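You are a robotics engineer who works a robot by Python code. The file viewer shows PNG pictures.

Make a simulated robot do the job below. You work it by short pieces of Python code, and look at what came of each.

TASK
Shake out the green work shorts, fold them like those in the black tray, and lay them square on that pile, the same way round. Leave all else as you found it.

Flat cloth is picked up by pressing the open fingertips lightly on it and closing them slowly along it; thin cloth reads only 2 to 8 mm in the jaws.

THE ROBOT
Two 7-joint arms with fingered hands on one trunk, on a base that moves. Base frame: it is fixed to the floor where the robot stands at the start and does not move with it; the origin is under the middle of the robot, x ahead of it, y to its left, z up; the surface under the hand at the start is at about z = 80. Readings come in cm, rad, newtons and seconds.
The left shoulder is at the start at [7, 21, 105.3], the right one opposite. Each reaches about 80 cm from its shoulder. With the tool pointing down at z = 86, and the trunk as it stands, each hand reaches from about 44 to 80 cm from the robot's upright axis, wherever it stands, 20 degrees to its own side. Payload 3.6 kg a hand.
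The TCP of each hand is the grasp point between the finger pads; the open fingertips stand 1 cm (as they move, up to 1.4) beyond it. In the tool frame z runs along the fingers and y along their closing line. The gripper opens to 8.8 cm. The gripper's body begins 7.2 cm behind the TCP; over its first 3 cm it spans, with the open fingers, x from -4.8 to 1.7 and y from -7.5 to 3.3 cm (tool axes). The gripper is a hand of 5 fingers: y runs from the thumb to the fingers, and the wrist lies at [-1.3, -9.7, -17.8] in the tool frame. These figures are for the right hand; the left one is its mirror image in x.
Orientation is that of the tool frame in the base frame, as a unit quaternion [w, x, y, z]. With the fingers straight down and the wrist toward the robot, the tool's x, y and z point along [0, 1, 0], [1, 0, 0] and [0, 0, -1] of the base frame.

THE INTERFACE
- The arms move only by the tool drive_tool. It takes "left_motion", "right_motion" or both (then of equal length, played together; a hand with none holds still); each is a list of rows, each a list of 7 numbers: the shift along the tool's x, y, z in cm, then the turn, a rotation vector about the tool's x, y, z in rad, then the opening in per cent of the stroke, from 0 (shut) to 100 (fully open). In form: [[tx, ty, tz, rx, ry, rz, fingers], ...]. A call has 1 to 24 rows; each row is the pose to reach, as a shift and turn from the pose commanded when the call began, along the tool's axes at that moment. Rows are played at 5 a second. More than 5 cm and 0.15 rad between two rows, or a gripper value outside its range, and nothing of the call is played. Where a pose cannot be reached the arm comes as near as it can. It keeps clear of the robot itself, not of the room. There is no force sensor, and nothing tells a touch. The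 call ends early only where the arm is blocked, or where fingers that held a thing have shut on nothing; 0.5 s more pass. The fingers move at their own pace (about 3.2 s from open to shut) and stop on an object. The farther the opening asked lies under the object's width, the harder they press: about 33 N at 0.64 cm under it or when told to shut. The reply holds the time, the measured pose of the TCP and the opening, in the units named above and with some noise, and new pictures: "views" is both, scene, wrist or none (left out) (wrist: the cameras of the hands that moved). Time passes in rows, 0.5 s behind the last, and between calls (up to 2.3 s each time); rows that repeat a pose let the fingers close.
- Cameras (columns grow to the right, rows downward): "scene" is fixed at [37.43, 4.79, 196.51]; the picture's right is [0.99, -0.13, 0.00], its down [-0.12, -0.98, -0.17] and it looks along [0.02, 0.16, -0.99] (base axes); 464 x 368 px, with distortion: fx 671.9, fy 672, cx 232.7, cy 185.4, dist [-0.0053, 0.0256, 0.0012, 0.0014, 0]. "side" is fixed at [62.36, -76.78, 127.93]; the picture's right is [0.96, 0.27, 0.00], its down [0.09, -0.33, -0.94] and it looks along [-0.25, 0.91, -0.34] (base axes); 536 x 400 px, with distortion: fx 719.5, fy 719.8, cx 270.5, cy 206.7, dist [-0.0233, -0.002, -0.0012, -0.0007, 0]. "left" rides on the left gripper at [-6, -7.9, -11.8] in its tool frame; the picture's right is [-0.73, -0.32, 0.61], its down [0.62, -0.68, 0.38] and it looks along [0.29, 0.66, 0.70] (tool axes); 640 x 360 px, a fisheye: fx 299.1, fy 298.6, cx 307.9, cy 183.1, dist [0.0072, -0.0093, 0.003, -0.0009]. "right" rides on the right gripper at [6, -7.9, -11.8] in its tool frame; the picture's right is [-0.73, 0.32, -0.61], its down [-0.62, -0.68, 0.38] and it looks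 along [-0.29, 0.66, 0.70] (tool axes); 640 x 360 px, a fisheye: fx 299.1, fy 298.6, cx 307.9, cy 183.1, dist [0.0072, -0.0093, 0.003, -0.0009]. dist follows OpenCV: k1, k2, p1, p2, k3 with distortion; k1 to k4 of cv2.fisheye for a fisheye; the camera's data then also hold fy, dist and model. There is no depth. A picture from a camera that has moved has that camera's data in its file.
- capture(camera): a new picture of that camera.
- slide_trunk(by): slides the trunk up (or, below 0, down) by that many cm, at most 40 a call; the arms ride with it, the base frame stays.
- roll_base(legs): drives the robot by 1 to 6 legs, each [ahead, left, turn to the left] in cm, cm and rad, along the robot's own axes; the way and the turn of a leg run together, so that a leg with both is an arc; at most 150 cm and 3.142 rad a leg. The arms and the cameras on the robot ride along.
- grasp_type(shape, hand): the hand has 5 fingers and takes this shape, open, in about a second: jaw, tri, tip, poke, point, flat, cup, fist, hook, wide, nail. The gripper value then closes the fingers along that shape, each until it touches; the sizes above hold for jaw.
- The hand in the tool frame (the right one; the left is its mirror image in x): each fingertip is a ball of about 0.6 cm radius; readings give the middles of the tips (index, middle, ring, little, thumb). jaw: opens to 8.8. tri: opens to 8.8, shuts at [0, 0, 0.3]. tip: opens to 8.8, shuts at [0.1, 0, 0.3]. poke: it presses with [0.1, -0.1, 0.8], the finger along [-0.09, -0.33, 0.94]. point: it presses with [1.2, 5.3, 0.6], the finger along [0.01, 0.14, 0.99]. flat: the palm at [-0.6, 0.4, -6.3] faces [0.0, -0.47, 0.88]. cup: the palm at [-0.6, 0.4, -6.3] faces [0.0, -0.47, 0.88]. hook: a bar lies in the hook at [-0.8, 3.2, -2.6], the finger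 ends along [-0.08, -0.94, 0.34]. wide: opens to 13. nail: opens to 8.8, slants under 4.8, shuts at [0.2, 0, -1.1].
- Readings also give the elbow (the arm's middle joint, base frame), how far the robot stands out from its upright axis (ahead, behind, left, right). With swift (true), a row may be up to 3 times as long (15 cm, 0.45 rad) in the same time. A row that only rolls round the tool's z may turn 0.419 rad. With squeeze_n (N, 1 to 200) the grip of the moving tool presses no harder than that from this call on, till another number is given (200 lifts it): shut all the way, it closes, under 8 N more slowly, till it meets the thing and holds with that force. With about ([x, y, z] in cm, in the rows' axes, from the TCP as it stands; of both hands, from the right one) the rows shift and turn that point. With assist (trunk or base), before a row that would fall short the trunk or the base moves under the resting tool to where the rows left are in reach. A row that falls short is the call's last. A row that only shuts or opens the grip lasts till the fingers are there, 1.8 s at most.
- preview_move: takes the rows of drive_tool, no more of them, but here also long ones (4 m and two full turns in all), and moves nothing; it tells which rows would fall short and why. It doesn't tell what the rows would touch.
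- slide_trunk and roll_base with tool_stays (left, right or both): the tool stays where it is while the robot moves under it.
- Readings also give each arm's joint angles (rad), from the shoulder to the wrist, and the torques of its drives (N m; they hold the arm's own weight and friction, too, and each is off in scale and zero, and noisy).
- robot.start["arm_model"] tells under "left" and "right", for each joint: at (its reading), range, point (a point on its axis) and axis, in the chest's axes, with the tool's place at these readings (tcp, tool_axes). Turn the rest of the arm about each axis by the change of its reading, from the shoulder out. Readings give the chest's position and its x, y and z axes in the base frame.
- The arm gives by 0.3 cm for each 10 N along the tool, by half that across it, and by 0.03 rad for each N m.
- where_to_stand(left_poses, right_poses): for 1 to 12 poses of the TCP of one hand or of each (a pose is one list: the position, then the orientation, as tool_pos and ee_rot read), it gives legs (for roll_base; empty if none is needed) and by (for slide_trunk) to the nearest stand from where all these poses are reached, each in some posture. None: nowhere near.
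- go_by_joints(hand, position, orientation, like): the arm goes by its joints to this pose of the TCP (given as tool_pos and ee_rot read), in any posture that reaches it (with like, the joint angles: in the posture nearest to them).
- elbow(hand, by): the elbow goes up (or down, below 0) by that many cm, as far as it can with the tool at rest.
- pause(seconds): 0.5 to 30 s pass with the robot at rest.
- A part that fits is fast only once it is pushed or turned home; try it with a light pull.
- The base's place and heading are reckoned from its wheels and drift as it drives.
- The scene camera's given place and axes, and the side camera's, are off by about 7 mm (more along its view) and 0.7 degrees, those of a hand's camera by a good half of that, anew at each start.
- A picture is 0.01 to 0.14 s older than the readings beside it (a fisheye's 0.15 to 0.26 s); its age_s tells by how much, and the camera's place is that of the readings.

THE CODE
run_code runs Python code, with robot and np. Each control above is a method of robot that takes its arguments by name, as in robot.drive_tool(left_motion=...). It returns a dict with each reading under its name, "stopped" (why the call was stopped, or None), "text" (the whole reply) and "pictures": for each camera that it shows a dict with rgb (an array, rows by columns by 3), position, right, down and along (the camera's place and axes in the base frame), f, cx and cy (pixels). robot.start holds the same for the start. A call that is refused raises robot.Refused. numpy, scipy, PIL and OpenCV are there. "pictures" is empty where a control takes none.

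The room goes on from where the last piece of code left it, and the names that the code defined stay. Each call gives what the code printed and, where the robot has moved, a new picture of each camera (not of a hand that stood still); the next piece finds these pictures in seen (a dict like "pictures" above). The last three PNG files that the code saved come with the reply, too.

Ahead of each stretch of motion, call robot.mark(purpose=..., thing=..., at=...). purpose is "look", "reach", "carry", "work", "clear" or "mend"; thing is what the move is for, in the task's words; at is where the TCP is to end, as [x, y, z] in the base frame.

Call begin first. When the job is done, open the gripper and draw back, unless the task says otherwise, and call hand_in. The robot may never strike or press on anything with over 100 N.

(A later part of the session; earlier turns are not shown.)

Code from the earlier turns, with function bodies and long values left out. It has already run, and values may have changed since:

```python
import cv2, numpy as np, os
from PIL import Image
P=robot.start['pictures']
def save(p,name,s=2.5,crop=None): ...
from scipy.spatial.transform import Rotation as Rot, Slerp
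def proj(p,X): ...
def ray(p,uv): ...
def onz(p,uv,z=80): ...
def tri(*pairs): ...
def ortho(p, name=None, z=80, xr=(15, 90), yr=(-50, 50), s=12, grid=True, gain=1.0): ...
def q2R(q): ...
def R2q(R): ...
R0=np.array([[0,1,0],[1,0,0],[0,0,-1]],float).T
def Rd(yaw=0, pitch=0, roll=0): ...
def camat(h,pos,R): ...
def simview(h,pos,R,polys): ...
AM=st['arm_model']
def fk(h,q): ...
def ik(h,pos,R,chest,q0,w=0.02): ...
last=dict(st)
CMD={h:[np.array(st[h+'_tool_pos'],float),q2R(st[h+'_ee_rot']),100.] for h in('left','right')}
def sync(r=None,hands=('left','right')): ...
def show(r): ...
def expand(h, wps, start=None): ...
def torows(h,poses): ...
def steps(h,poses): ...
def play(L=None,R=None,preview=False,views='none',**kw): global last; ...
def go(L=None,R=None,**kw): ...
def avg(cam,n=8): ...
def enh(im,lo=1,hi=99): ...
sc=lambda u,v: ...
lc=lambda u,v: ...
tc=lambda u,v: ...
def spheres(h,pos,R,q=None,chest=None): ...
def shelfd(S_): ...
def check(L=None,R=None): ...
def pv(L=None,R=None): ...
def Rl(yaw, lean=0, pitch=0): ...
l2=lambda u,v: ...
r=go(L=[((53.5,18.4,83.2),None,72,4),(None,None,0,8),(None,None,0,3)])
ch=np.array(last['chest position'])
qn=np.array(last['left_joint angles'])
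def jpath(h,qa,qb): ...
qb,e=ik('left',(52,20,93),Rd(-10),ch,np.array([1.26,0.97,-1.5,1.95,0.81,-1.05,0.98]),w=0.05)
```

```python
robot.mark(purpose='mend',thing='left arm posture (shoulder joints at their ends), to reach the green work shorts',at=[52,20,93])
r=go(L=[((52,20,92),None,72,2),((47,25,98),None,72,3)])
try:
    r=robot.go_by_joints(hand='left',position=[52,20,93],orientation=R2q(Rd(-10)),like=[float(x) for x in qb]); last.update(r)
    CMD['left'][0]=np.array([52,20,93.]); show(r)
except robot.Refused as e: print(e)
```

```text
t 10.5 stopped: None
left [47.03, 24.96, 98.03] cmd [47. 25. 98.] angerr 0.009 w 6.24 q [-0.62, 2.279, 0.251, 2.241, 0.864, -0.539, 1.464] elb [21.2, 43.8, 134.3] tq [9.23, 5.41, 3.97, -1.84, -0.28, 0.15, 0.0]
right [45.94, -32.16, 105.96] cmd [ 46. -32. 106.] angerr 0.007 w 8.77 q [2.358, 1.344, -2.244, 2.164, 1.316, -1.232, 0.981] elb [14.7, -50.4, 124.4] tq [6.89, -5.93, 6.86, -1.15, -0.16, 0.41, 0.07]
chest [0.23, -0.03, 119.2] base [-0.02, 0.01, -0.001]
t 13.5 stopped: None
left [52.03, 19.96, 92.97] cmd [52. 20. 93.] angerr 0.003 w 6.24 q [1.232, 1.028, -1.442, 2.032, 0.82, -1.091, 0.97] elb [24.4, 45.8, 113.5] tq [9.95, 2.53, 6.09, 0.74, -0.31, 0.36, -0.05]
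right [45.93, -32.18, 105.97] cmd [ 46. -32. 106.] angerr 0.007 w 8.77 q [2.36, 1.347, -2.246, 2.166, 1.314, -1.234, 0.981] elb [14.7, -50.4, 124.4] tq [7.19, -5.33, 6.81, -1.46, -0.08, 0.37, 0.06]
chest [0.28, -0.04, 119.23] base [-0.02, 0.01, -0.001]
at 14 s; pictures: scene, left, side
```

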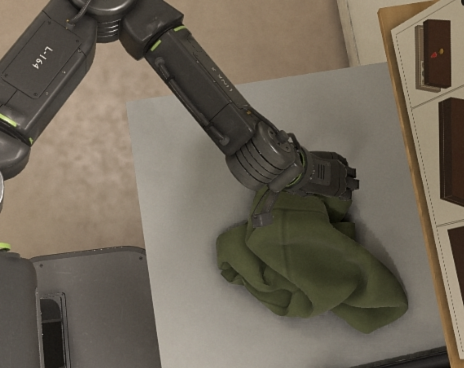

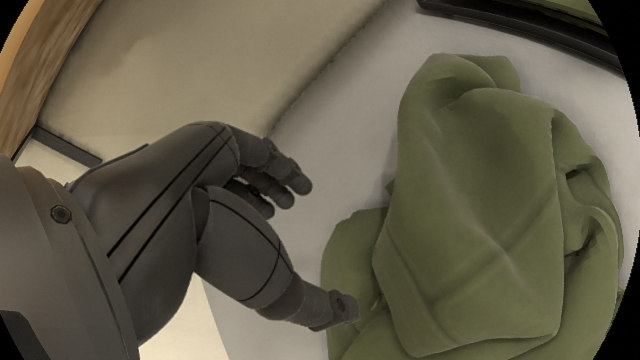

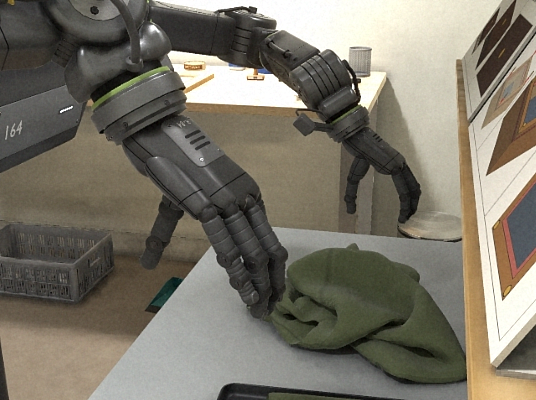

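```python
L3=seen['left']
print(tri((L3,(386,223)),(P['left'],(488,72))),tri((L3,(373,258)),(P['left'],(483,100))),tri((L3,(428,300)),(P['left'],(533,112))))
def fixcmd(r):
    if 'out of reach' in r['text'] or r['stopped']:
        print('SHORT:',[l for l in r['text'].split('\n') if 'reach' in l or 'block' in l]); sync(r)
_play=play
def play(L=None,R=None,preview=False,**kw):
    r=_play(L,R,preview=preview,**kw)
    if not preview: fixcmd(r)
    return r
robot.mark(purpose='reach',thing='green work shorts (waistband)',at=[53.3,18.4,83.6])
w=[((53.3,18.5,88),None,72,2),((53.3,18.4,83.6),None,72,3),(None,None,0,9),(None,None,0,3)]
pv(L=w)
r=go(L=w)
print(r['left_fingertips'])
save(enh(avg('left',3)['rgb'],1,97),'a.png',2.2)
```

```text
(array([54.16, 17.48, 85.33]), [0.19, 0.19]) (array([53.12, 20.06, 84.14]), [0.12, 0.12]) (array([47.24, 18.53, 86.16]), [0.19, 0.19])
left shelf [10.2, 11.4, 11.9, 12.4, 12.9, 12.9, 12.9, 12.9, 12.9, 12.9, 12.9, 12.9, 12.9, 12.9, 12.9, 12.9, 12.9] body over table 5.6 ikerr 0.00
arm-arm [39.2, 39.6, 40.2, 40.9, 41.6, 41.6, 41.6, 41.6, 41.6, 41.6, 41.6, 41.6, 41.6, 41.6, 41.6, 41.6, 41.6]
{'left': (17, (np.float64(2.69), 0.0))}
every row is in reach
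left fingertips at the last pose, as now bent (base frame): [[56.9, 17.3, 83.3], [57.2, 18.6, 83.3], [57.5, 20.0, 83.6], [57.8, 21.3, 84.8], [49.5, 19.1, 83.4]]
t 18.9 stopped: None
left [53.32, 18.41, 83.6] cmd [53.3 18.4 83.6] angerr 0.003 w 0.42 q [1.079, 0.899, -1.515, 1.841, 0.616, -0.937, 1.051] elb [25.9, 43.2, 109.3] tq [10.35, 2.89, 5.29, 1.28, -0.28, 0.22, 0.0]
right [45.93, -32.19, 105.96] cmd [ 46. -32. 106.] angerr 0.007 w 8.77 q [2.36, 1.347, -2.246, 2.166, 1.316, -1.234, 0.981] elb [14.7, -50.4, 124.4] tq [7.5, -5.61, 7.03, -0.98, -0.11, 0.36, 0.1]
chest [0.28, -0.05, 119.22] base [-0.02, 0.01, -0.001]
[[-0.69, 1.36, 0.32], [0.74, 0.82, 0.4], [2.32, 0.21, 0.09], [3.62, 0.44, -0.9], [-0.34, -0.01, -0.17]]
at 19 s; pictures: scene, left, side, a.png
```

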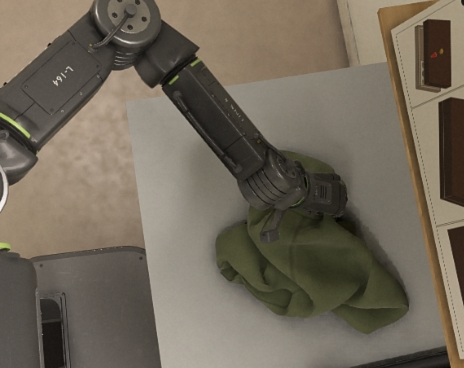

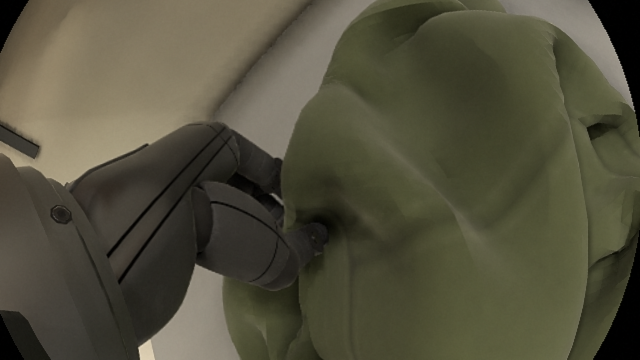

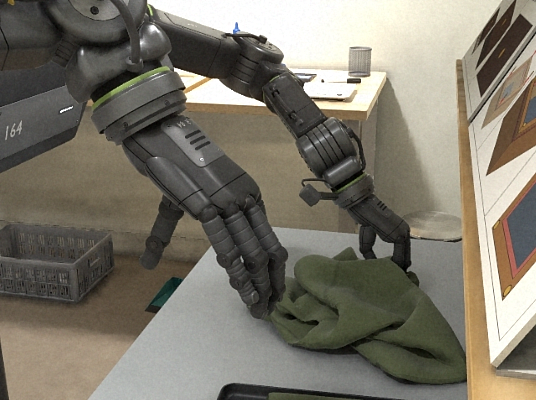

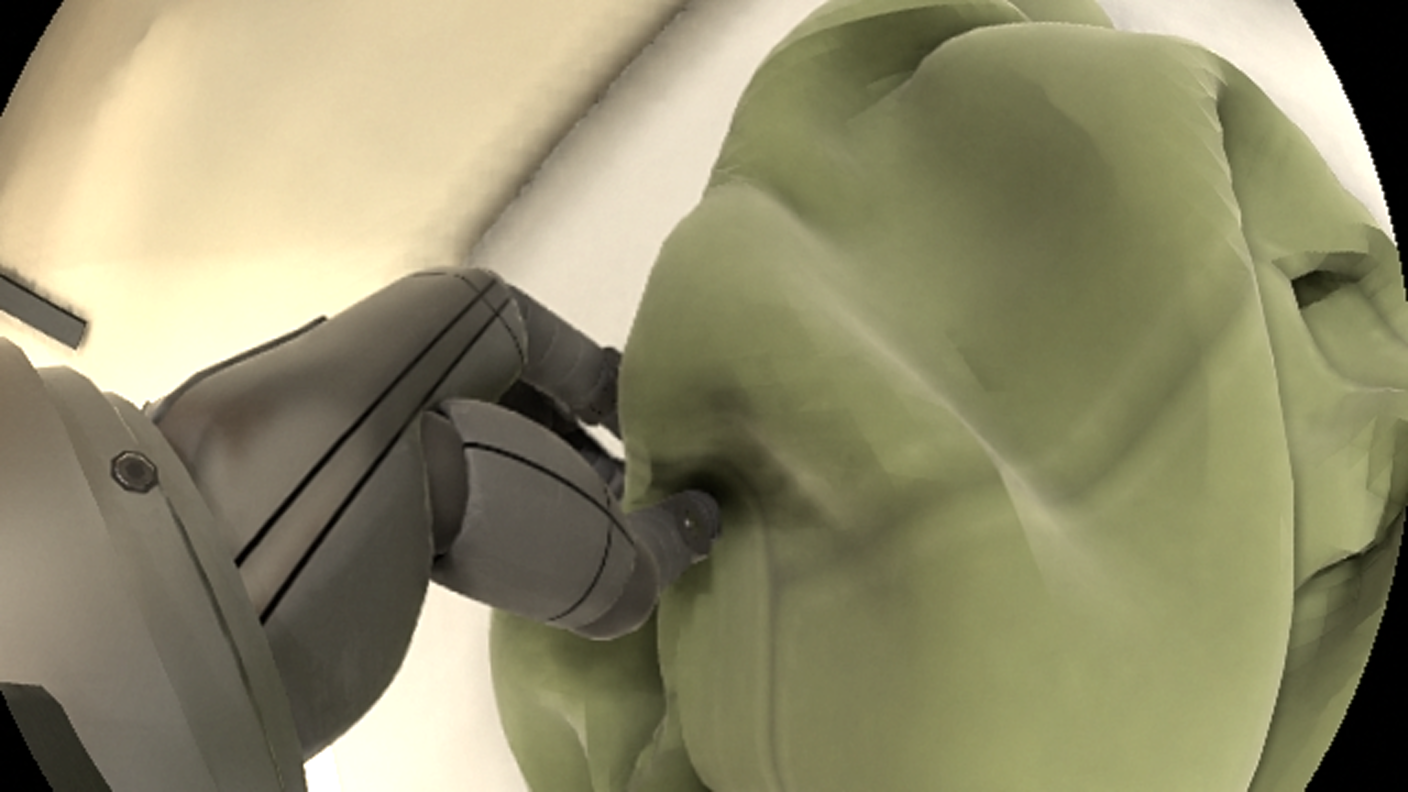

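```python
wl=[((51,18.4,92),Rd(-10,5),0,4),((47,19,108),Rd(-12,25),0,5),((45,20,124),Rd(-15,45),0,5)]
wr=[((37,-14,106),Rd(25,35),100,14)]
pv(wl,wr)
box=[[45,5,124],[45,35,124],[45,35,82],[45,5,82]]
Image.fromarray(simview('right',wr[-1][0],wr[-1][1],[box])).save('a.png')
```

```text
left shelf [13.1, 12.7, 12.1, 11.2, 9.9, 8.2, 7.7, 7.7, 8.3, 8.8, 9.4, 9.9, 10.5, 11.2] body over table 7.8 ikerr 1.77
right shelf [11.3, 12.1, 12.8, 13.5, 14.0, 14.5, 15.0, 15.6, 16.2, 16.8, 17.5, 18.1, 18.8, 19.5] body over table 27.8 ikerr 8.98
arm-arm [39.8, 38.1, 36.4, 34.9, 33.4, 32.2, 31.1, 30.4, 29.9, 29.9, 30.1, 30.6, 31.4, 32.1]
{'left': (14, (np.float64(3.3), 0.071)), 'right': (14, (np.float64(1.44), 0.065))}
left hand would fall short: row 10, 11, 12, 13, 14 (row 10: joint 4 at its end (1 is at the shoulder); short by 1.9 cm and 0.035 rad; the last pose is in reach with the trunk moved by -5.0 cm; with assist the robot looks for a place from which the rows are in reach)
right hand would fall short: row 6, 7, 8, 9, 10, 11, 12, 13, 14 (row 6: joint 4 at its end (1 is at the shoulder); short by 0.7 cm and 0.035 rad; the last pose is in reach with the trunk moved by 20.0 cm; with assist the robot looks for a place from which the rows are in reach)
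left fingertips at the last pose, as now bent (base frame): [[46.1, 19.1, 124.6], [46.0, 20.8, 124.2], [45.9, 22.1, 124.1], [45.5, 23.6, 125.0], [44.8, 19.6, 124.1]]
right fingertips at the last pose, as now bent (base frame): [[40.4, -12.0, 108.7], [41.1, -13.2, 108.7], [41.5, -14.5, 109.0], [41.1, -16.1, 110.2], [33.2, -15.8, 103.1]]
at 19 s; pictures: scene, side, a.png
```

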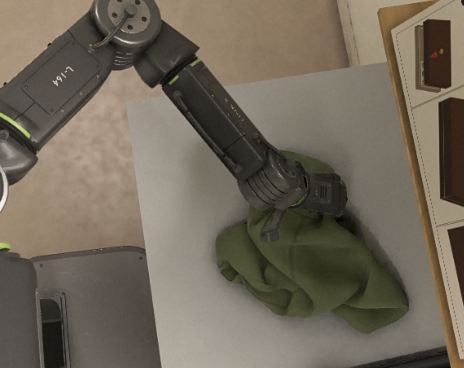

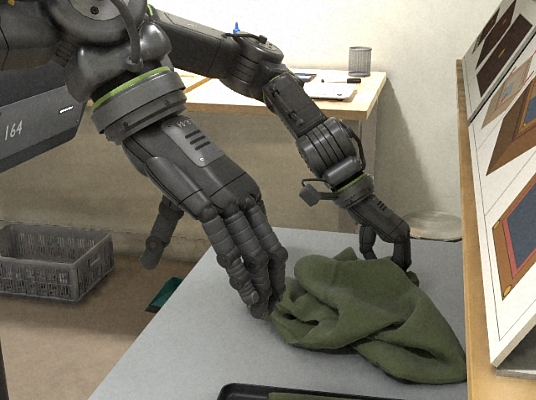

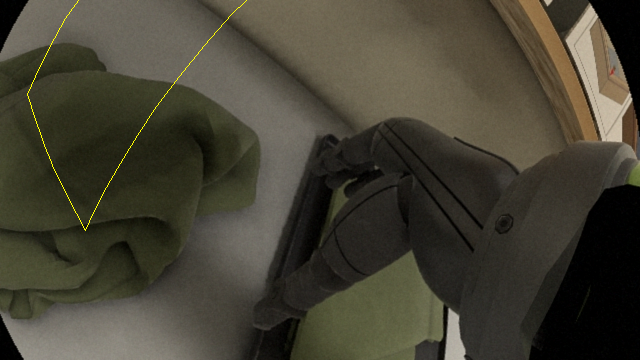

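```python
wl=[((51.5,18.4,92),Rd(-10,5),0,4),((49,19,108),Rd(-12,20),0,5),((49,20,125),Rd(-15,35),0,5)]
wr=[((42,-24,100),Rd(10,10),100,7),((39,-10,97),Rd(35,28),100,7)]
pv(wl,wr)
box=[[49,5,124],[49,35,124],[49,35,82],[49,5,82]]
Image.fromarray(simview('right',wr[-1][0],wr[-1][1],[box])).save('a.png')
```

```text
left shelf [13.0, 12.6, 11.8, 10.8, 9.3, 7.3, 6.2, 6.1, 6.1, 6.2, 6.3, 6.4, 6.5, 6.6] body over table 7.8 ikerr 0.00
right shelf [11.2, 11.9, 12.7, 13.4, 14.0, 14.7, 15.5, 15.9, 16.4, 16.9, 17.4, 17.9, 18.4, 19.0] body over table 20.2 ikerr 2.96
arm-arm [39.4, 37.5, 35.7, 34.2, 32.8, 31.9, 31.5, 30.9, 30.8, 31.3, 32.2, 33.4, 33.9, 34.3]
{'left': (14, (np.float64(3.41), 0.053)), 'right': (14, (np.float64(2.09), 0.077))}
right hand would fall short: row 7, 8, 9, 10, 11, 12, 13, 14 (row 7: joint 4 at its end (1 is at the shoulder); short by 0.4 cm and 0.017 rad; the last pose is in reach with the trunk moved by 5.0 cm; with assist the robot looks for a place from which the rows are in reach)
left fingertips at the last pose, as now bent (base frame): [[50.2, 19.1, 125.3], [50.0, 20.8, 125.1], [49.9, 22.1, 125.1], [49.7, 23.5, 126.0], [48.8, 19.6, 125.2]]
right fingertips at the last pose, as now bent (base frame): [[42.2, -7.2, 99.2], [43.1, -8.3, 99.2], [43.8, -9.5, 99.4], [43.8, -11.1, 100.8], [35.3, -12.6, 94.6]]
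at 19 s; pictures: scene, side, a.png
```

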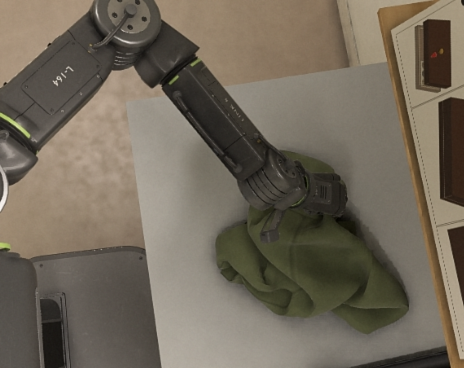

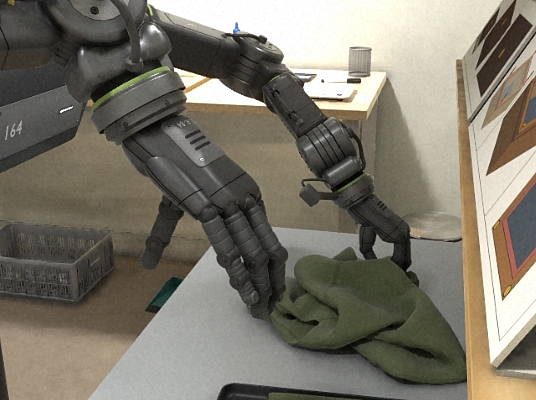

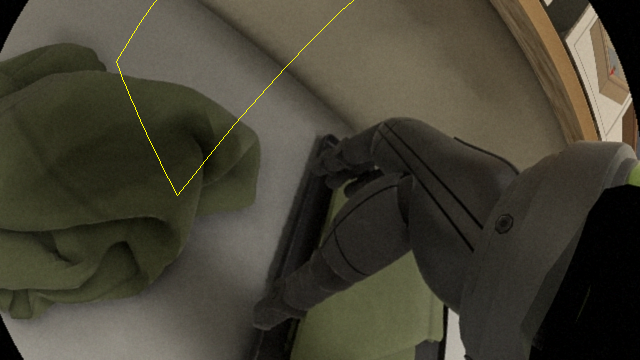

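```python
robot.mark(purpose='work',thing='green work shorts (lift to hang out)',at=[49,20,125])
r=go(L=wl)
D2=avg('side',5);S2=avg('scene',4);L4=avg('left',4)
save(enh(D2['rgb'][0:400,200:536],1,85),'a.png',3); save(enh(L4['rgb'],1,97),'b.png',2)
save(enh(S2['rgb'][100:368,160:440],0.5,80),'c.png',3.5)
```

```text
t 22.7 stopped: None
left [49.07, 20.06, 124.99] cmd [ 49.  20. 125.] angerr 0.008 w 0.31 q [1.602, 1.237, -1.007, 2.327, 1.037, -1.162, 0.922] elb [19.3, 49.2, 121.4] tq [7.82, 0.45, 5.69, -1.73, -0.96, 0.83, 0.01]
right [45.96, -32.14, 105.95] cmd [ 46. -32. 106.] angerr 0.006 w 8.77 q [2.354, 1.347, -2.25, 2.166, 1.309, -1.227, 0.984] elb [14.7, -50.4, 124.6] tq [7.45, -5.22, 6.7, -0.81, -0.1, 0.32, 0.05]
chest [0.28, -0.01, 119.5] base [-0.02, 0.01, -0.001]
at 23 s; pictures: scene, left, side, a.png, b.png, c.png
```

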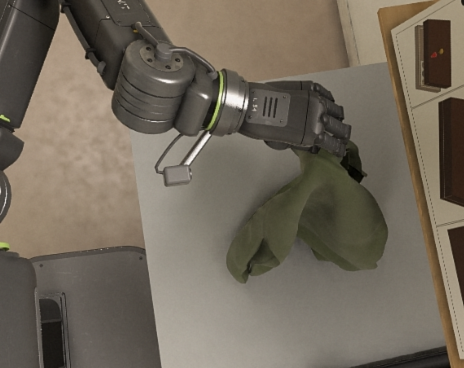

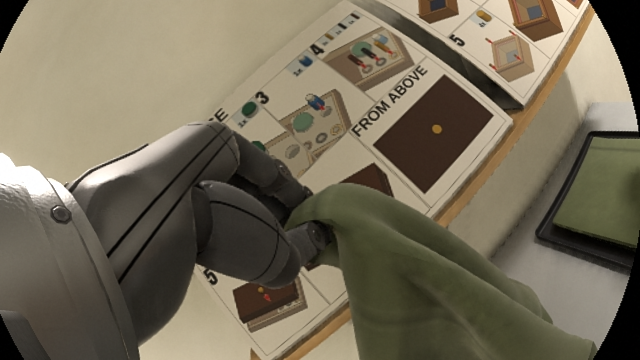

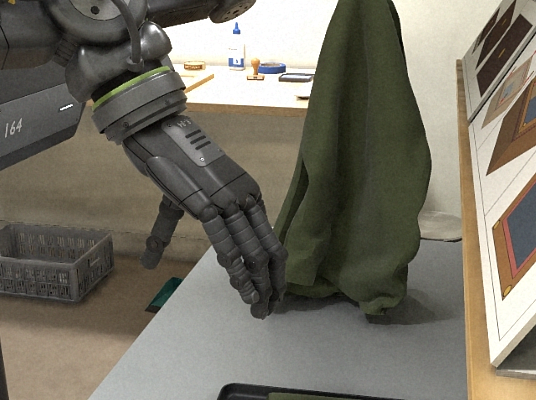

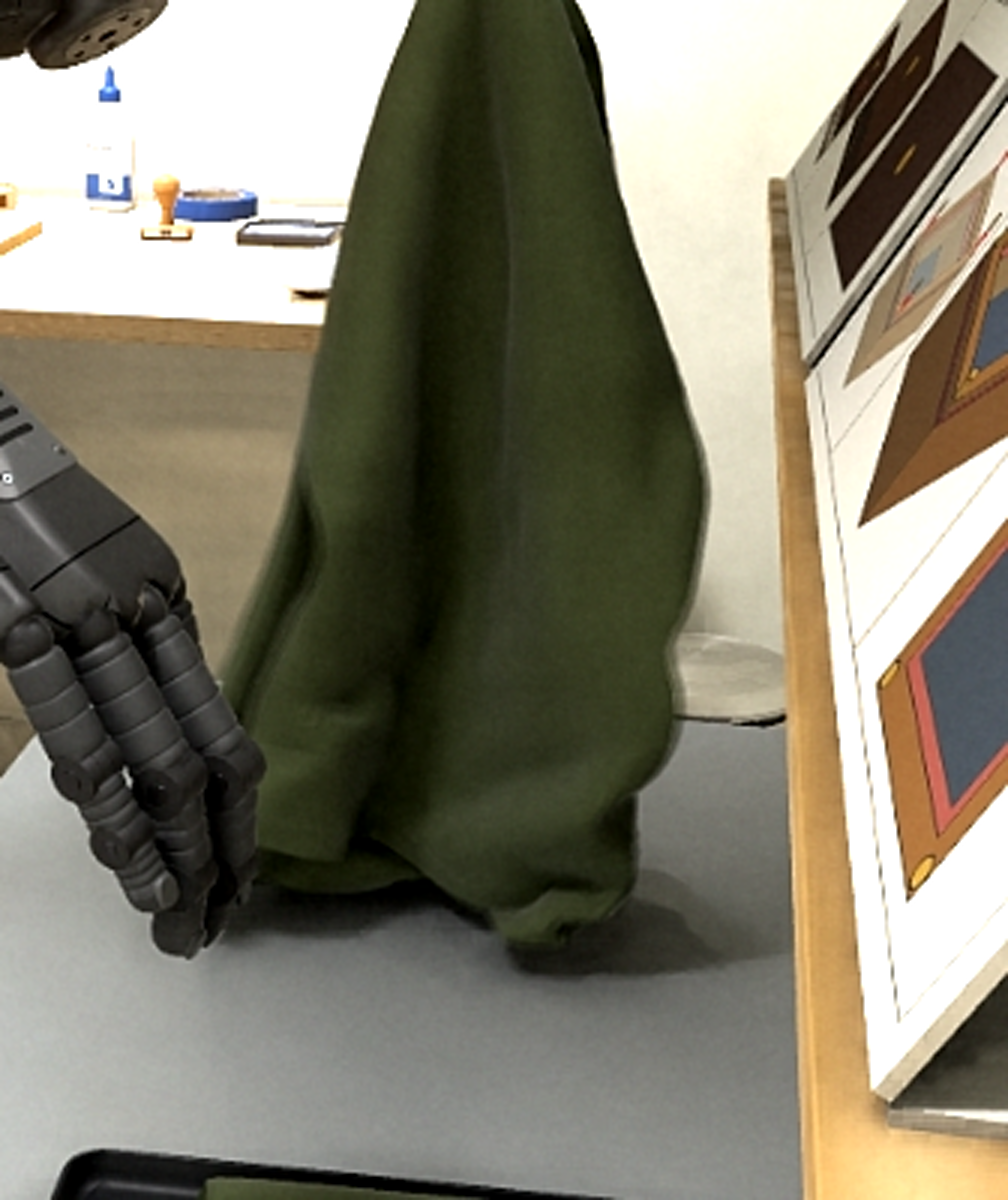

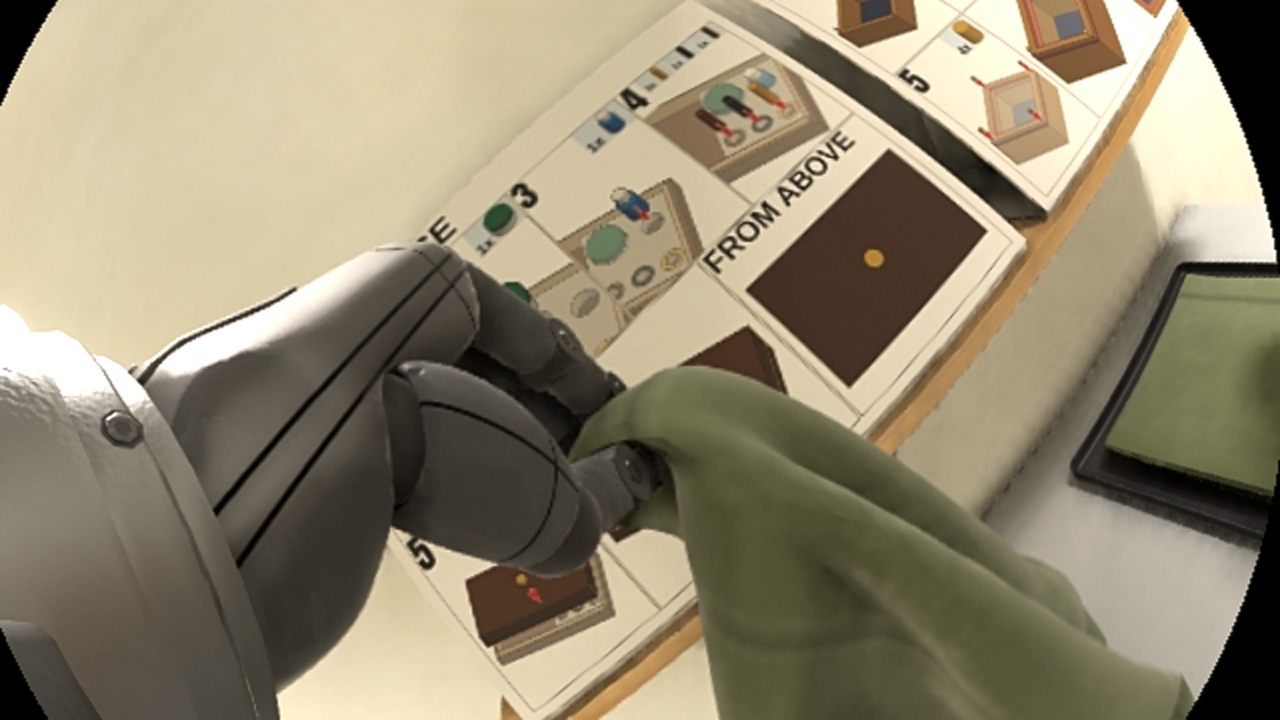

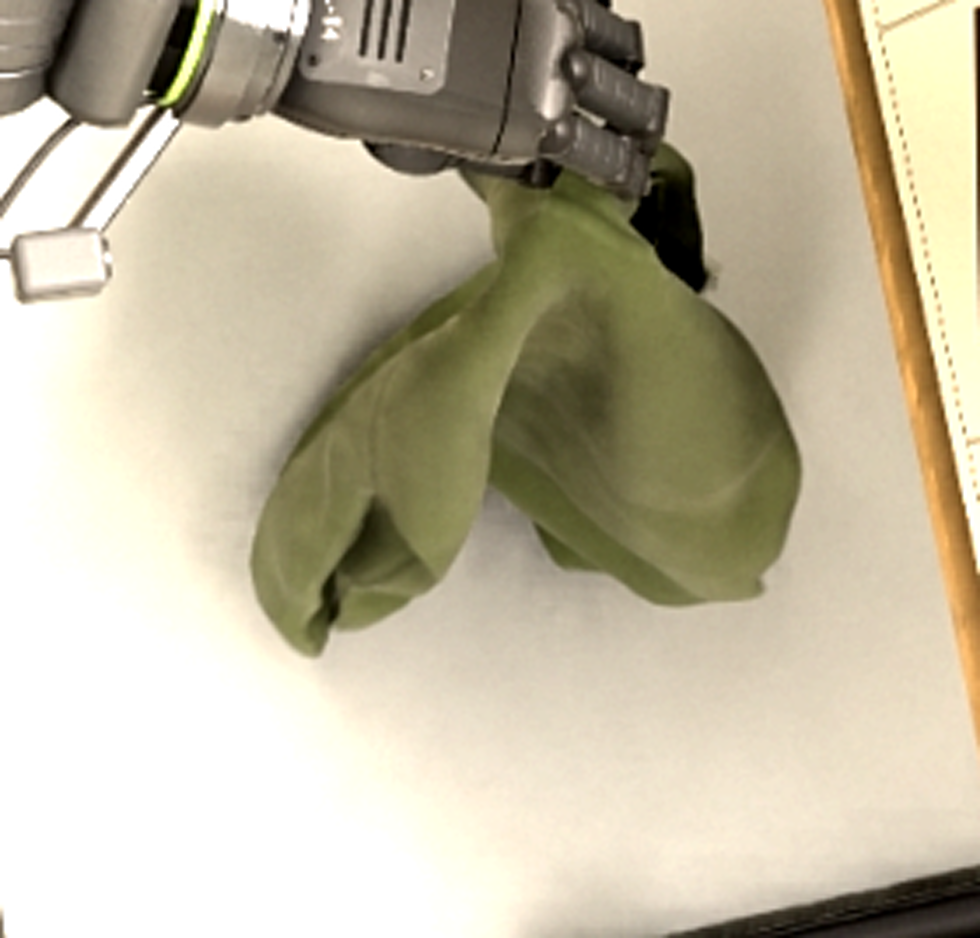

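```python
qL=np.array(last['left_joint angles']); rgL=np.array(AM['left']['range'])
for dz in (0,12):
  ch=np.array(last['chest position'])+[0,0,dz]
  for yaw in (-100,-130,-160):
    for pitch in (-50,-25,0,25):
      for roll in (0,):
        q=qL.copy(); ok=0
        Ra=CMD['left'][1]; Rb=Rd(yaw,pitch,roll)
        for p,R,g in expand('left',[((44,20,130),Rb,0,8)]):
            q,e=ik('left',p,R,ch,q,w=0.05); ok=max(ok,e)
        print(dz,yaw,pitch,roll,'err %.2f'%ok,q.round(2),'shelf %.1f'%shelfd(spheres('left',p,R,q,ch)))
```

```text
0 -100 -50 0 err 4.89 [ 2.9   0.29 -2.55  1.7   2.51 -1.39 -1.11] shelf 11.5
0 -100 -25 0 err 4.04 [ 2.85  0.49 -2.55  1.6   2.75 -1.39 -1.22] shelf 9.8
0 -100 0 0 err 3.66 [ 2.69  0.79 -2.35  1.57  2.84 -1.39 -1.19] shelf 8.1
0 -100 25 0 err 2.58 [ 2.19  1.05 -1.74  1.55  2.84 -1.39 -1.07] shelf 6.7
0 -130 -50 0 err 2.04 [ 2.95  0.33 -2.55  1.72  2.51 -1.39 -1.62] shelf 14.0
0 -130 -25 0 err 6.15 [ 2.87  0.48 -2.55  1.68  2.76 -1.39 -1.7 ] shelf 9.5
0 -130 0 0 err 10.37 [ 2.67  0.75 -2.35  1.69  2.84 -1.39 -1.6 ] shelf 3.9
0 -130 25 0 err 12.72 [ 2.01  0.99 -1.58  1.69  2.84 -1.39 -1.26] shelf -0.5
0 -160 -50 0 err 1.45 [ 2.95  0.49 -2.47  1.78  2.44 -1.39 -2.08] shelf 13.1
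0 -160 -25 0 err 8.03 [ 2.89  0.47 -2.55  1.75  2.72 -1.39 -2.18] shelf 9.7
0 -160 0 0 err 15.61 [ 2.77  0.58 -2.55  1.79  2.84 -1.39 -2.17] shelf 1.7
0 -160 25 0 err 22.37 [ 2.14  0.88 -1.8   1.84  2.84 -1.39 -1.62] shelf -4.6
12 -100 -50 0 err 0.00 [ 2.63  0.42 -2.42  1.81  2.29 -1.39 -0.9 ] shelf 11.5
12 -100 -25 0 err 0.00 [ 2.51  0.73 -2.25  1.75  2.4  -1.39 -1.  ] shelf 9.8
12 -100 0 0 err 0.00 [ 2.25  0.98 -1.98  1.7   2.52 -1.39 -1.09] shelf 8.1
12 -100 25 0 err 0.00 [ 1.72  1.14 -1.45  1.65  2.66 -1.39 -1.17] shelf 6.7
12 -130 -50 0 err 0.00 [ 2.62  0.58 -2.28  1.96  2.13 -1.39 -1.26] shelf 14.0
12 -130 -25 0 err 0.00 [ 2.63  0.6  -2.46  1.74  2.58 -1.39 -1.64] shelf 9.5
12 -130 0 0 err 3.87 [ 2.54  0.71 -2.49  1.69  2.84 -1.39 -1.79] shelf 3.9
12 -130 25 0 err 8.64 [ 2.07  0.99 -1.97  1.72  2.84 -1.39 -1.59] shelf -0.5
12 -160 -50 0 err 0.00 [ 2.59  0.76 -2.18  2.08  2.04 -1.39 -1.71] shelf 13.1
12 -160 -25 0 err 1.06 [ 2.7   0.52 -2.55  1.79  2.62 -1.39 -2.18] shelf 9.7
12 -160 0 0 err 8.78 [ 2.56  0.56 -2.55  1.78  2.82 -1.39 -2.22] shelf 1.7
12 -160 25 0 err 16.72 [ 2.32  0.75 -2.36  1.84  2.84 -1.39 -2.07] shelf -4.6
at 23 s; pictures: none, as the robot has not moved
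```

```python
robot.mark(purpose='work',thing='green work shorts (lift clear and turn the waistband to the right hand)',at=[44,20,130])
r=robot.slide_trunk(by=12); last.update(r); sync(); show(r)
wl=[((44,20,131),Rd(-130,-35),0,18)]
wr=[((40,-10,110),Rd(52,48),100,18)]
pv(wl,wr)
box=[[34,20,130],[54,12,130],[54,12,85],[34,20,85]]
Image.fromarray(simview('right',wr[-1][0],wr[-1][1],[box])).save('a.png')
```

```text
t 25.4 stopped: None
left [49.06, 20.05, 136.92] cmd [ 49.06  20.05 136.92] angerr 0.000 w 0.31 q [1.632, 1.248, -1.044, 2.33, 1.035, -1.141, 0.935] elb [19.0, 49.3, 133.6] tq [8.53, -0.65, 6.04, -2.18, -0.87, 0.73, 0.02]
right [45.95, -32.15, 117.92] cmd [ 45.95 -32.15 117.92] angerr 0.000 w 8.77 q [2.356, 1.347, -2.248, 2.168, 1.311, -1.23, 0.984] elb [14.7, -50.4, 136.4] tq [7.82, -5.97, 7.01, -0.93, 0.04, 0.24, 0.01]
chest [0.31, -0.01, 131.35] base [-0.02, 0.01, -0.001]
left shelf [6.7, 6.9, 7.2, 7.6, 8.0, 8.4, 9.0, 9.3, 9.8, 10.3, 10.9, 11.6, 12.3, 12.6, 12.2, 11.9, 11.8, 11.8] body over table 50.1 ikerr 0.00
right shelf [11.1, 11.5, 11.7, 11.9, 12.1, 12.3, 12.6, 12.9, 13.2, 13.5, 13.9, 14.3, 14.7, 15.2, 15.7, 16.1, 16.7, 17.2] body over table 29.2 ikerr 0.26
arm-arm [41.2, 41.7, 41.6, 41.0, 40.5, 40.0, 39.5, 38.4, 36.9, 35.5, 34.3, 33.1, 31.9, 30.5, 29.1, 27.8, 26.6, 25.5]
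{'left': (18, (np.float64(0.43), 0.124)), 'right': (18, (np.float64(1.35), 0.077))}
every row is in reach
left fingertips at the last pose, as now bent (base frame): [[43.1, 19.7, 129.9], [44.3, 19.2, 130.3], [45.6, 18.4, 131.0], [46.2, 17.0, 131.7], [43.5, 20.1, 131.2]]
right fingertips at the last pose, as now bent (base frame): [[41.6, -7.0, 113.6], [42.8, -7.8, 113.6], [43.7, -8.8, 113.8], [43.9, -10.6, 114.7], [37.8, -12.6, 106.3]]
at 26 s; pictures: scene, right, left, side, a.png
```

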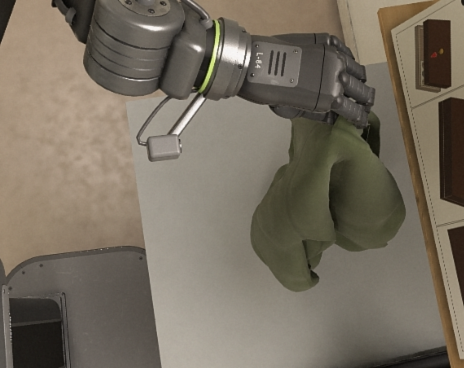

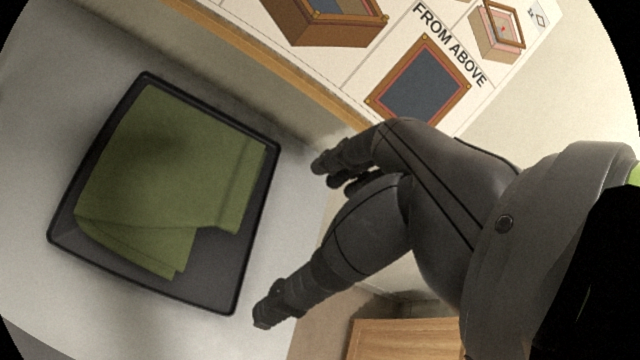

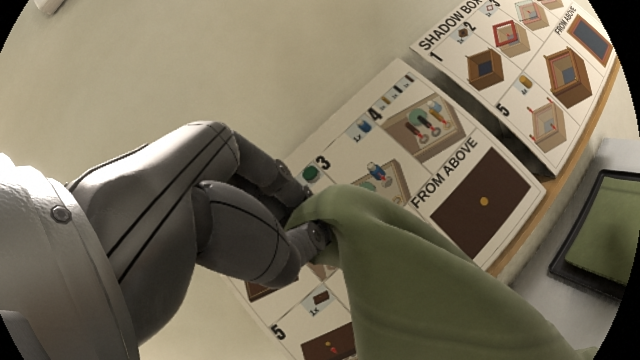

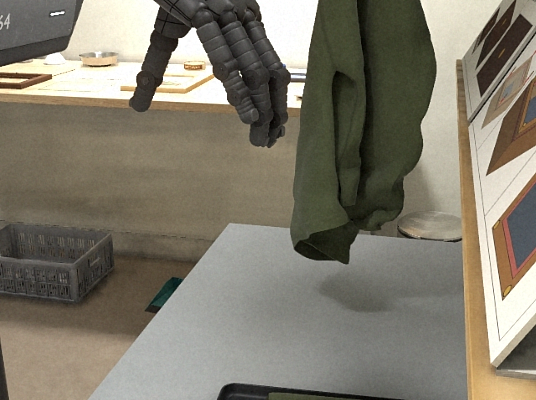

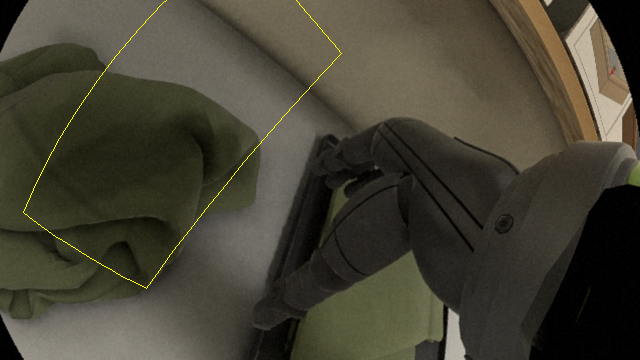

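```python
T2=avg('right',6)
wl=[((44,20,133),Rd(-130,-35),0,18)]
wr=[((40,-9,113),Rd(50,52),100,18)]
pv(wl,wr)
r=go(wl,wr)
def look(cams=('side','scene','right','left'),n=5):
    return {c:avg(c,n) for c in cams}
V=look()
save(enh(V['side']['rgb'][0:330,180:480],1,80),'a.png',3.5); save(enh(V['right']['rgb'],1,80),'b.png',2.2)
save(enh(V['scene']['rgb'][40:368,140:440],0.5,80),'c.png',3.2)
```

```text
left shelf [6.7, 6.9, 7.2, 7.6, 8.0, 8.4, 9.0, 9.3, 9.8, 10.3, 10.9, 11.6, 12.3, 12.6, 12.2, 11.9, 11.8, 11.8] body over table 52.1 ikerr 0.00
right shelf [11.1, 11.5, 11.7, 11.9, 12.1, 12.4, 12.6, 12.9, 13.3, 13.6, 14.0, 14.4, 14.8, 15.3, 15.7, 16.2, 16.8, 17.3] body over table 30.8 ikerr 1.27
arm-arm [41.2, 41.5, 41.5, 40.8, 40.2, 39.7, 39.2, 37.9, 36.4, 34.9, 33.6, 32.4, 31.0, 29.5, 28.0, 26.7, 25.4, 24.1]
{'left': (18, (np.float64(0.36), 0.124)), 'right': (18, (np.float64(1.36), 0.078))}
right hand would fall short: row 9, 10, 11, 12, 13, 14, 15, 16 (row 9: joint 4 at its end (1 is at the shoulder); short by 0.8 cm and 0.035 rad; another posture of the arm reaches the last pose; with assist the robot looks for a place from which the rows are in reach)
left fingertips at the last pose, as now bent (base frame): [[43.1, 19.7, 131.9], [44.3, 19.2, 132.3], [45.6, 18.4, 133.0], [46.2, 17.0, 133.7], [43.5, 20.1, 133.2]]
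right fingertips at the last pose, as now bent (base frame): [[41.5, -6.2, 116.8], [42.7, -7.0, 116.8], [43.6, -8.1, 117.0], [43.7, -10.0, 117.8], [37.9, -11.3, 109.1]]
t 30.9 stopped: None
left [46.49, 20.02, 135.02] cmd [ 44.  20. 133.] angerr 1.114 w 0.0 q [1.861, 1.086, -1.206, 1.936, 1.871, -1.374, -0.415] elb [22.7, 46.9, 137.0] tq [9.21, -1.79, 5.75, -1.99, -0.01, 0.95, -0.02]
right [43.17, -21.3, 115.67] cmd [ 40.  -9. 113.] angerr 0.738 w 8.77 q [2.108, 1.543, -2.236, 2.517, 0.696, -0.691, 1.115] elb [10.6, -51.6, 131.3] tq [5.67, -3.62, 5.95, 0.33, -0.11, 0.51, 0.05]
chest [0.25, 0.01, 131.22] base [-0.02, 0.01, -0.001]
SHORT: ['right hand out of reach, approached as far as the arm can: row 9 (row 9: joint 4 at its end (1 is at the shoulder); short by 0.8 cm and 0.035 rad)']
at 32 s; pictures: scene, right, left, side, a.png, b.png, c.png
```

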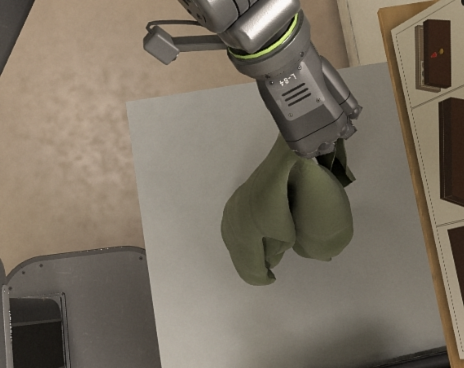

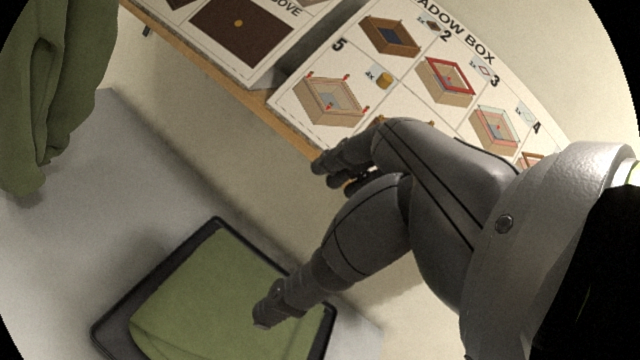

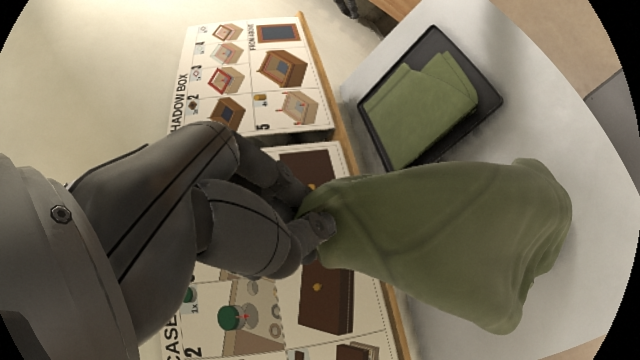

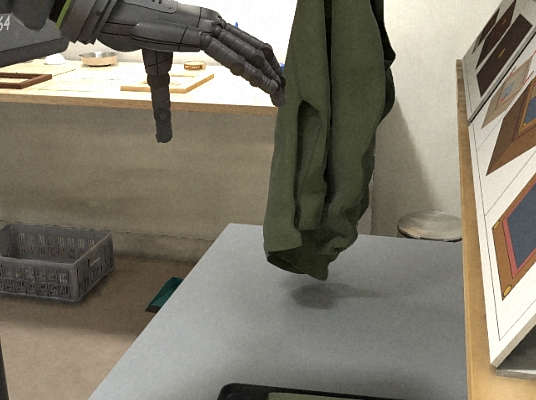

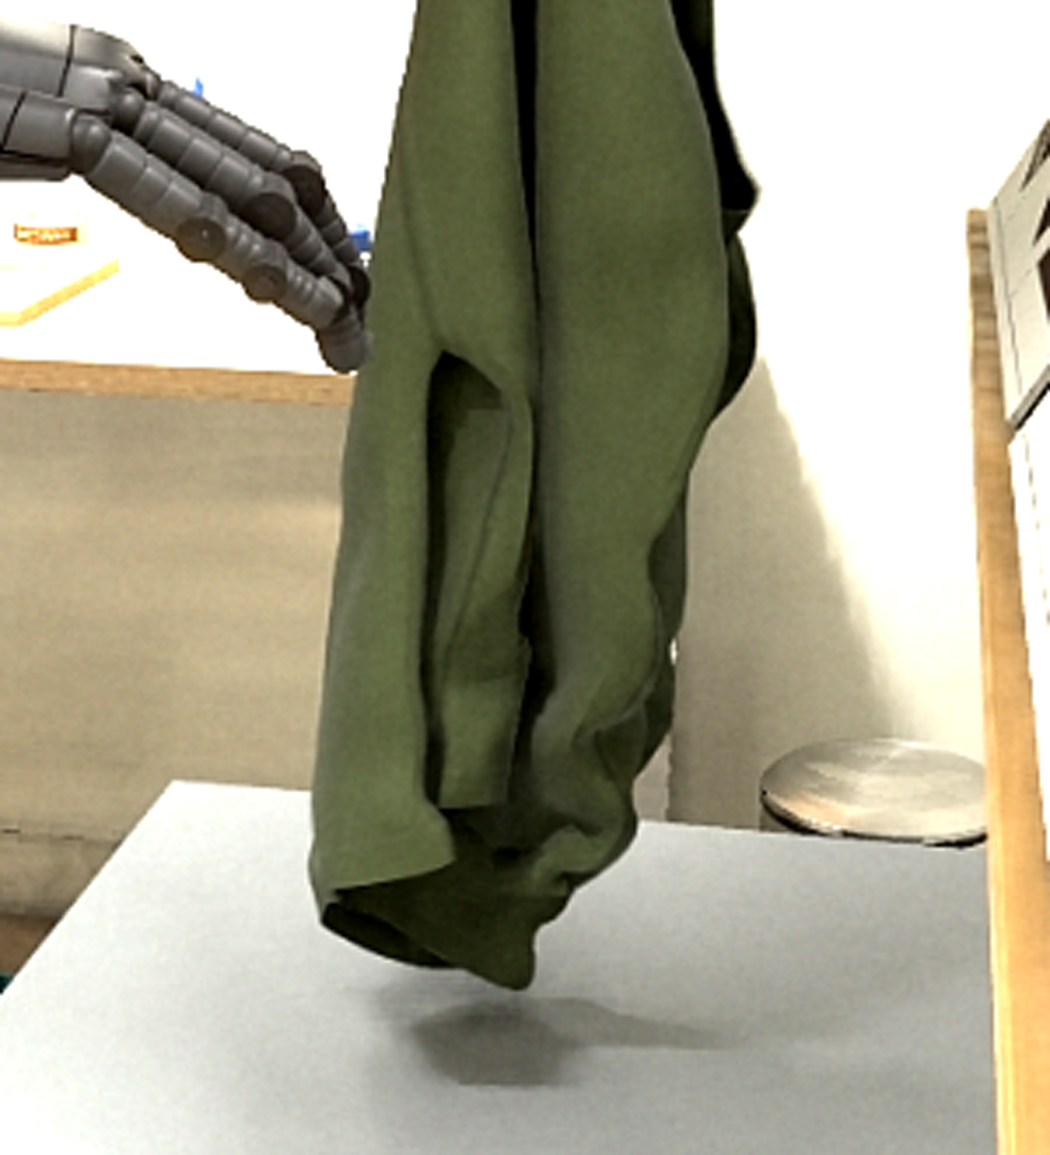

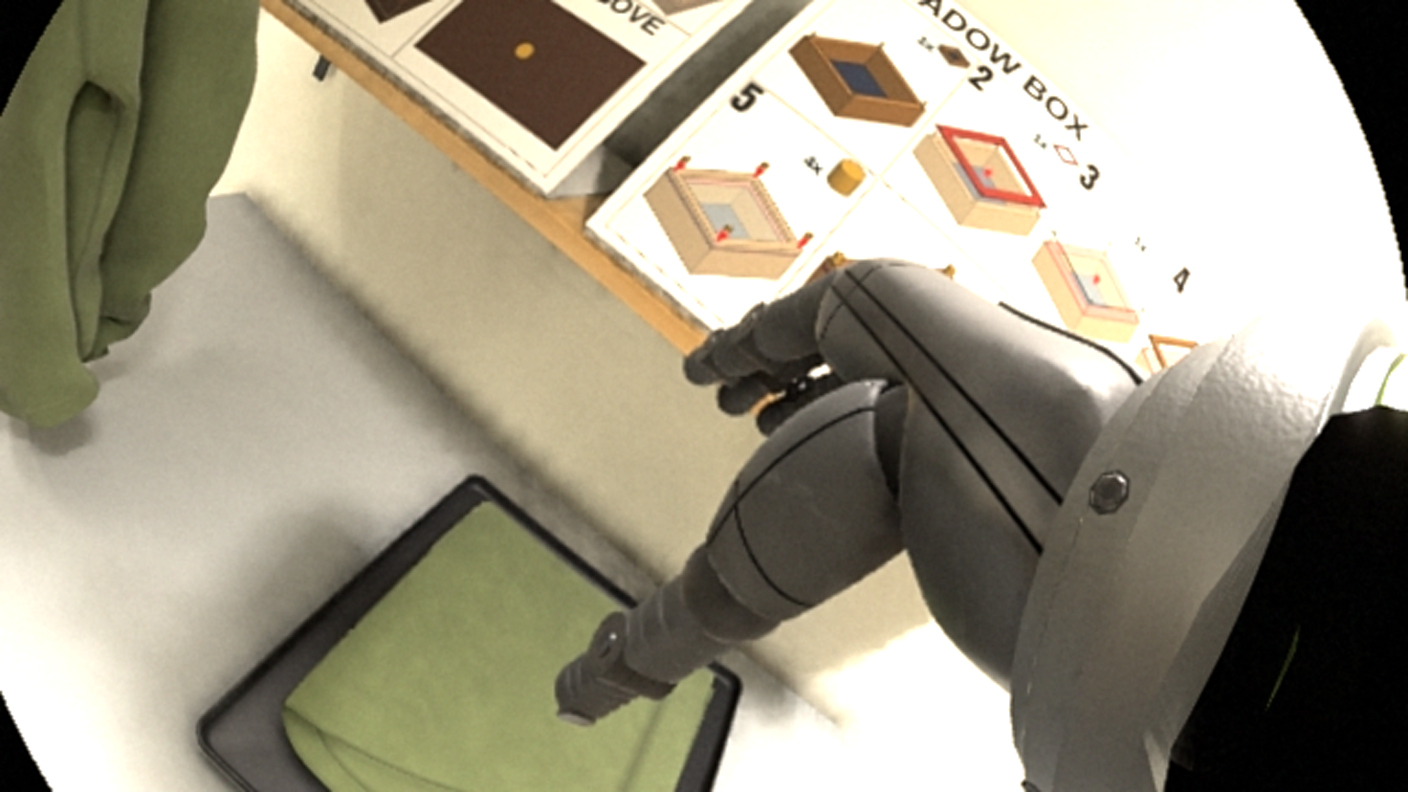

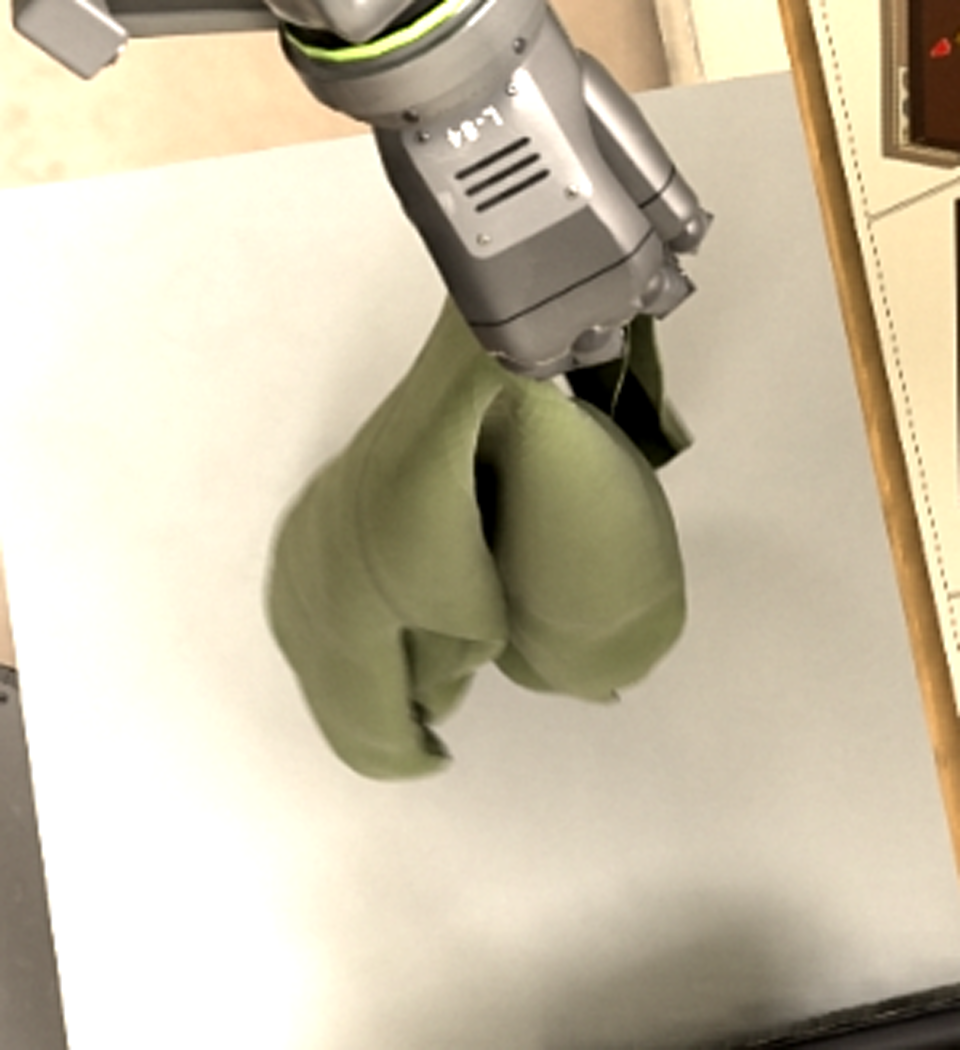

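```python
print(last['left_fingertips'], last['left_grip_width'])
print(tri((V['scene'],(355.6,179)),(V['side'],(396.6,54.3))))
def ypr(R):
    a=Rot.from_matrix(R@R0.T).as_euler('ZYX',degrees=True); return np.round([a[0],-a[1],a[2]],1)
print(ypr(CMD['left'][1]),ypr(CMD['right'][1]))
save(enh(V['left']['rgb'][120:350,240:590],1,90),'a.png',4)
save(enh(V['scene']['rgb'][125:215,290:380],0,60),'b.png',10)
def safe_go(L=None,R=None,**kw):
    l=expand('left',L) if L else None; r_=expand('right',R) if R else None
    check(l,r_); p=play(l,r_,preview=True)
    if 'every row is in reach' not in p['text']: print('NOT PLAYED'); return None
    return play(l,r_,**kw)
```

```text
[[-0.57, 1.48, 0.51], [0.77, -0.22, -0.1], [2.28, -0.09, 0.06], [3.63, -0.04, -0.99], [-0.8, 0.24, -0.18]] 0.0
(array([ 53.54,  17.15, 115.26]), [0.66, 0.66])
[-72.5  -0.1  19.5] [16.4 21.1  8.4]
at 32 s; pictures: a.png, b.png
```

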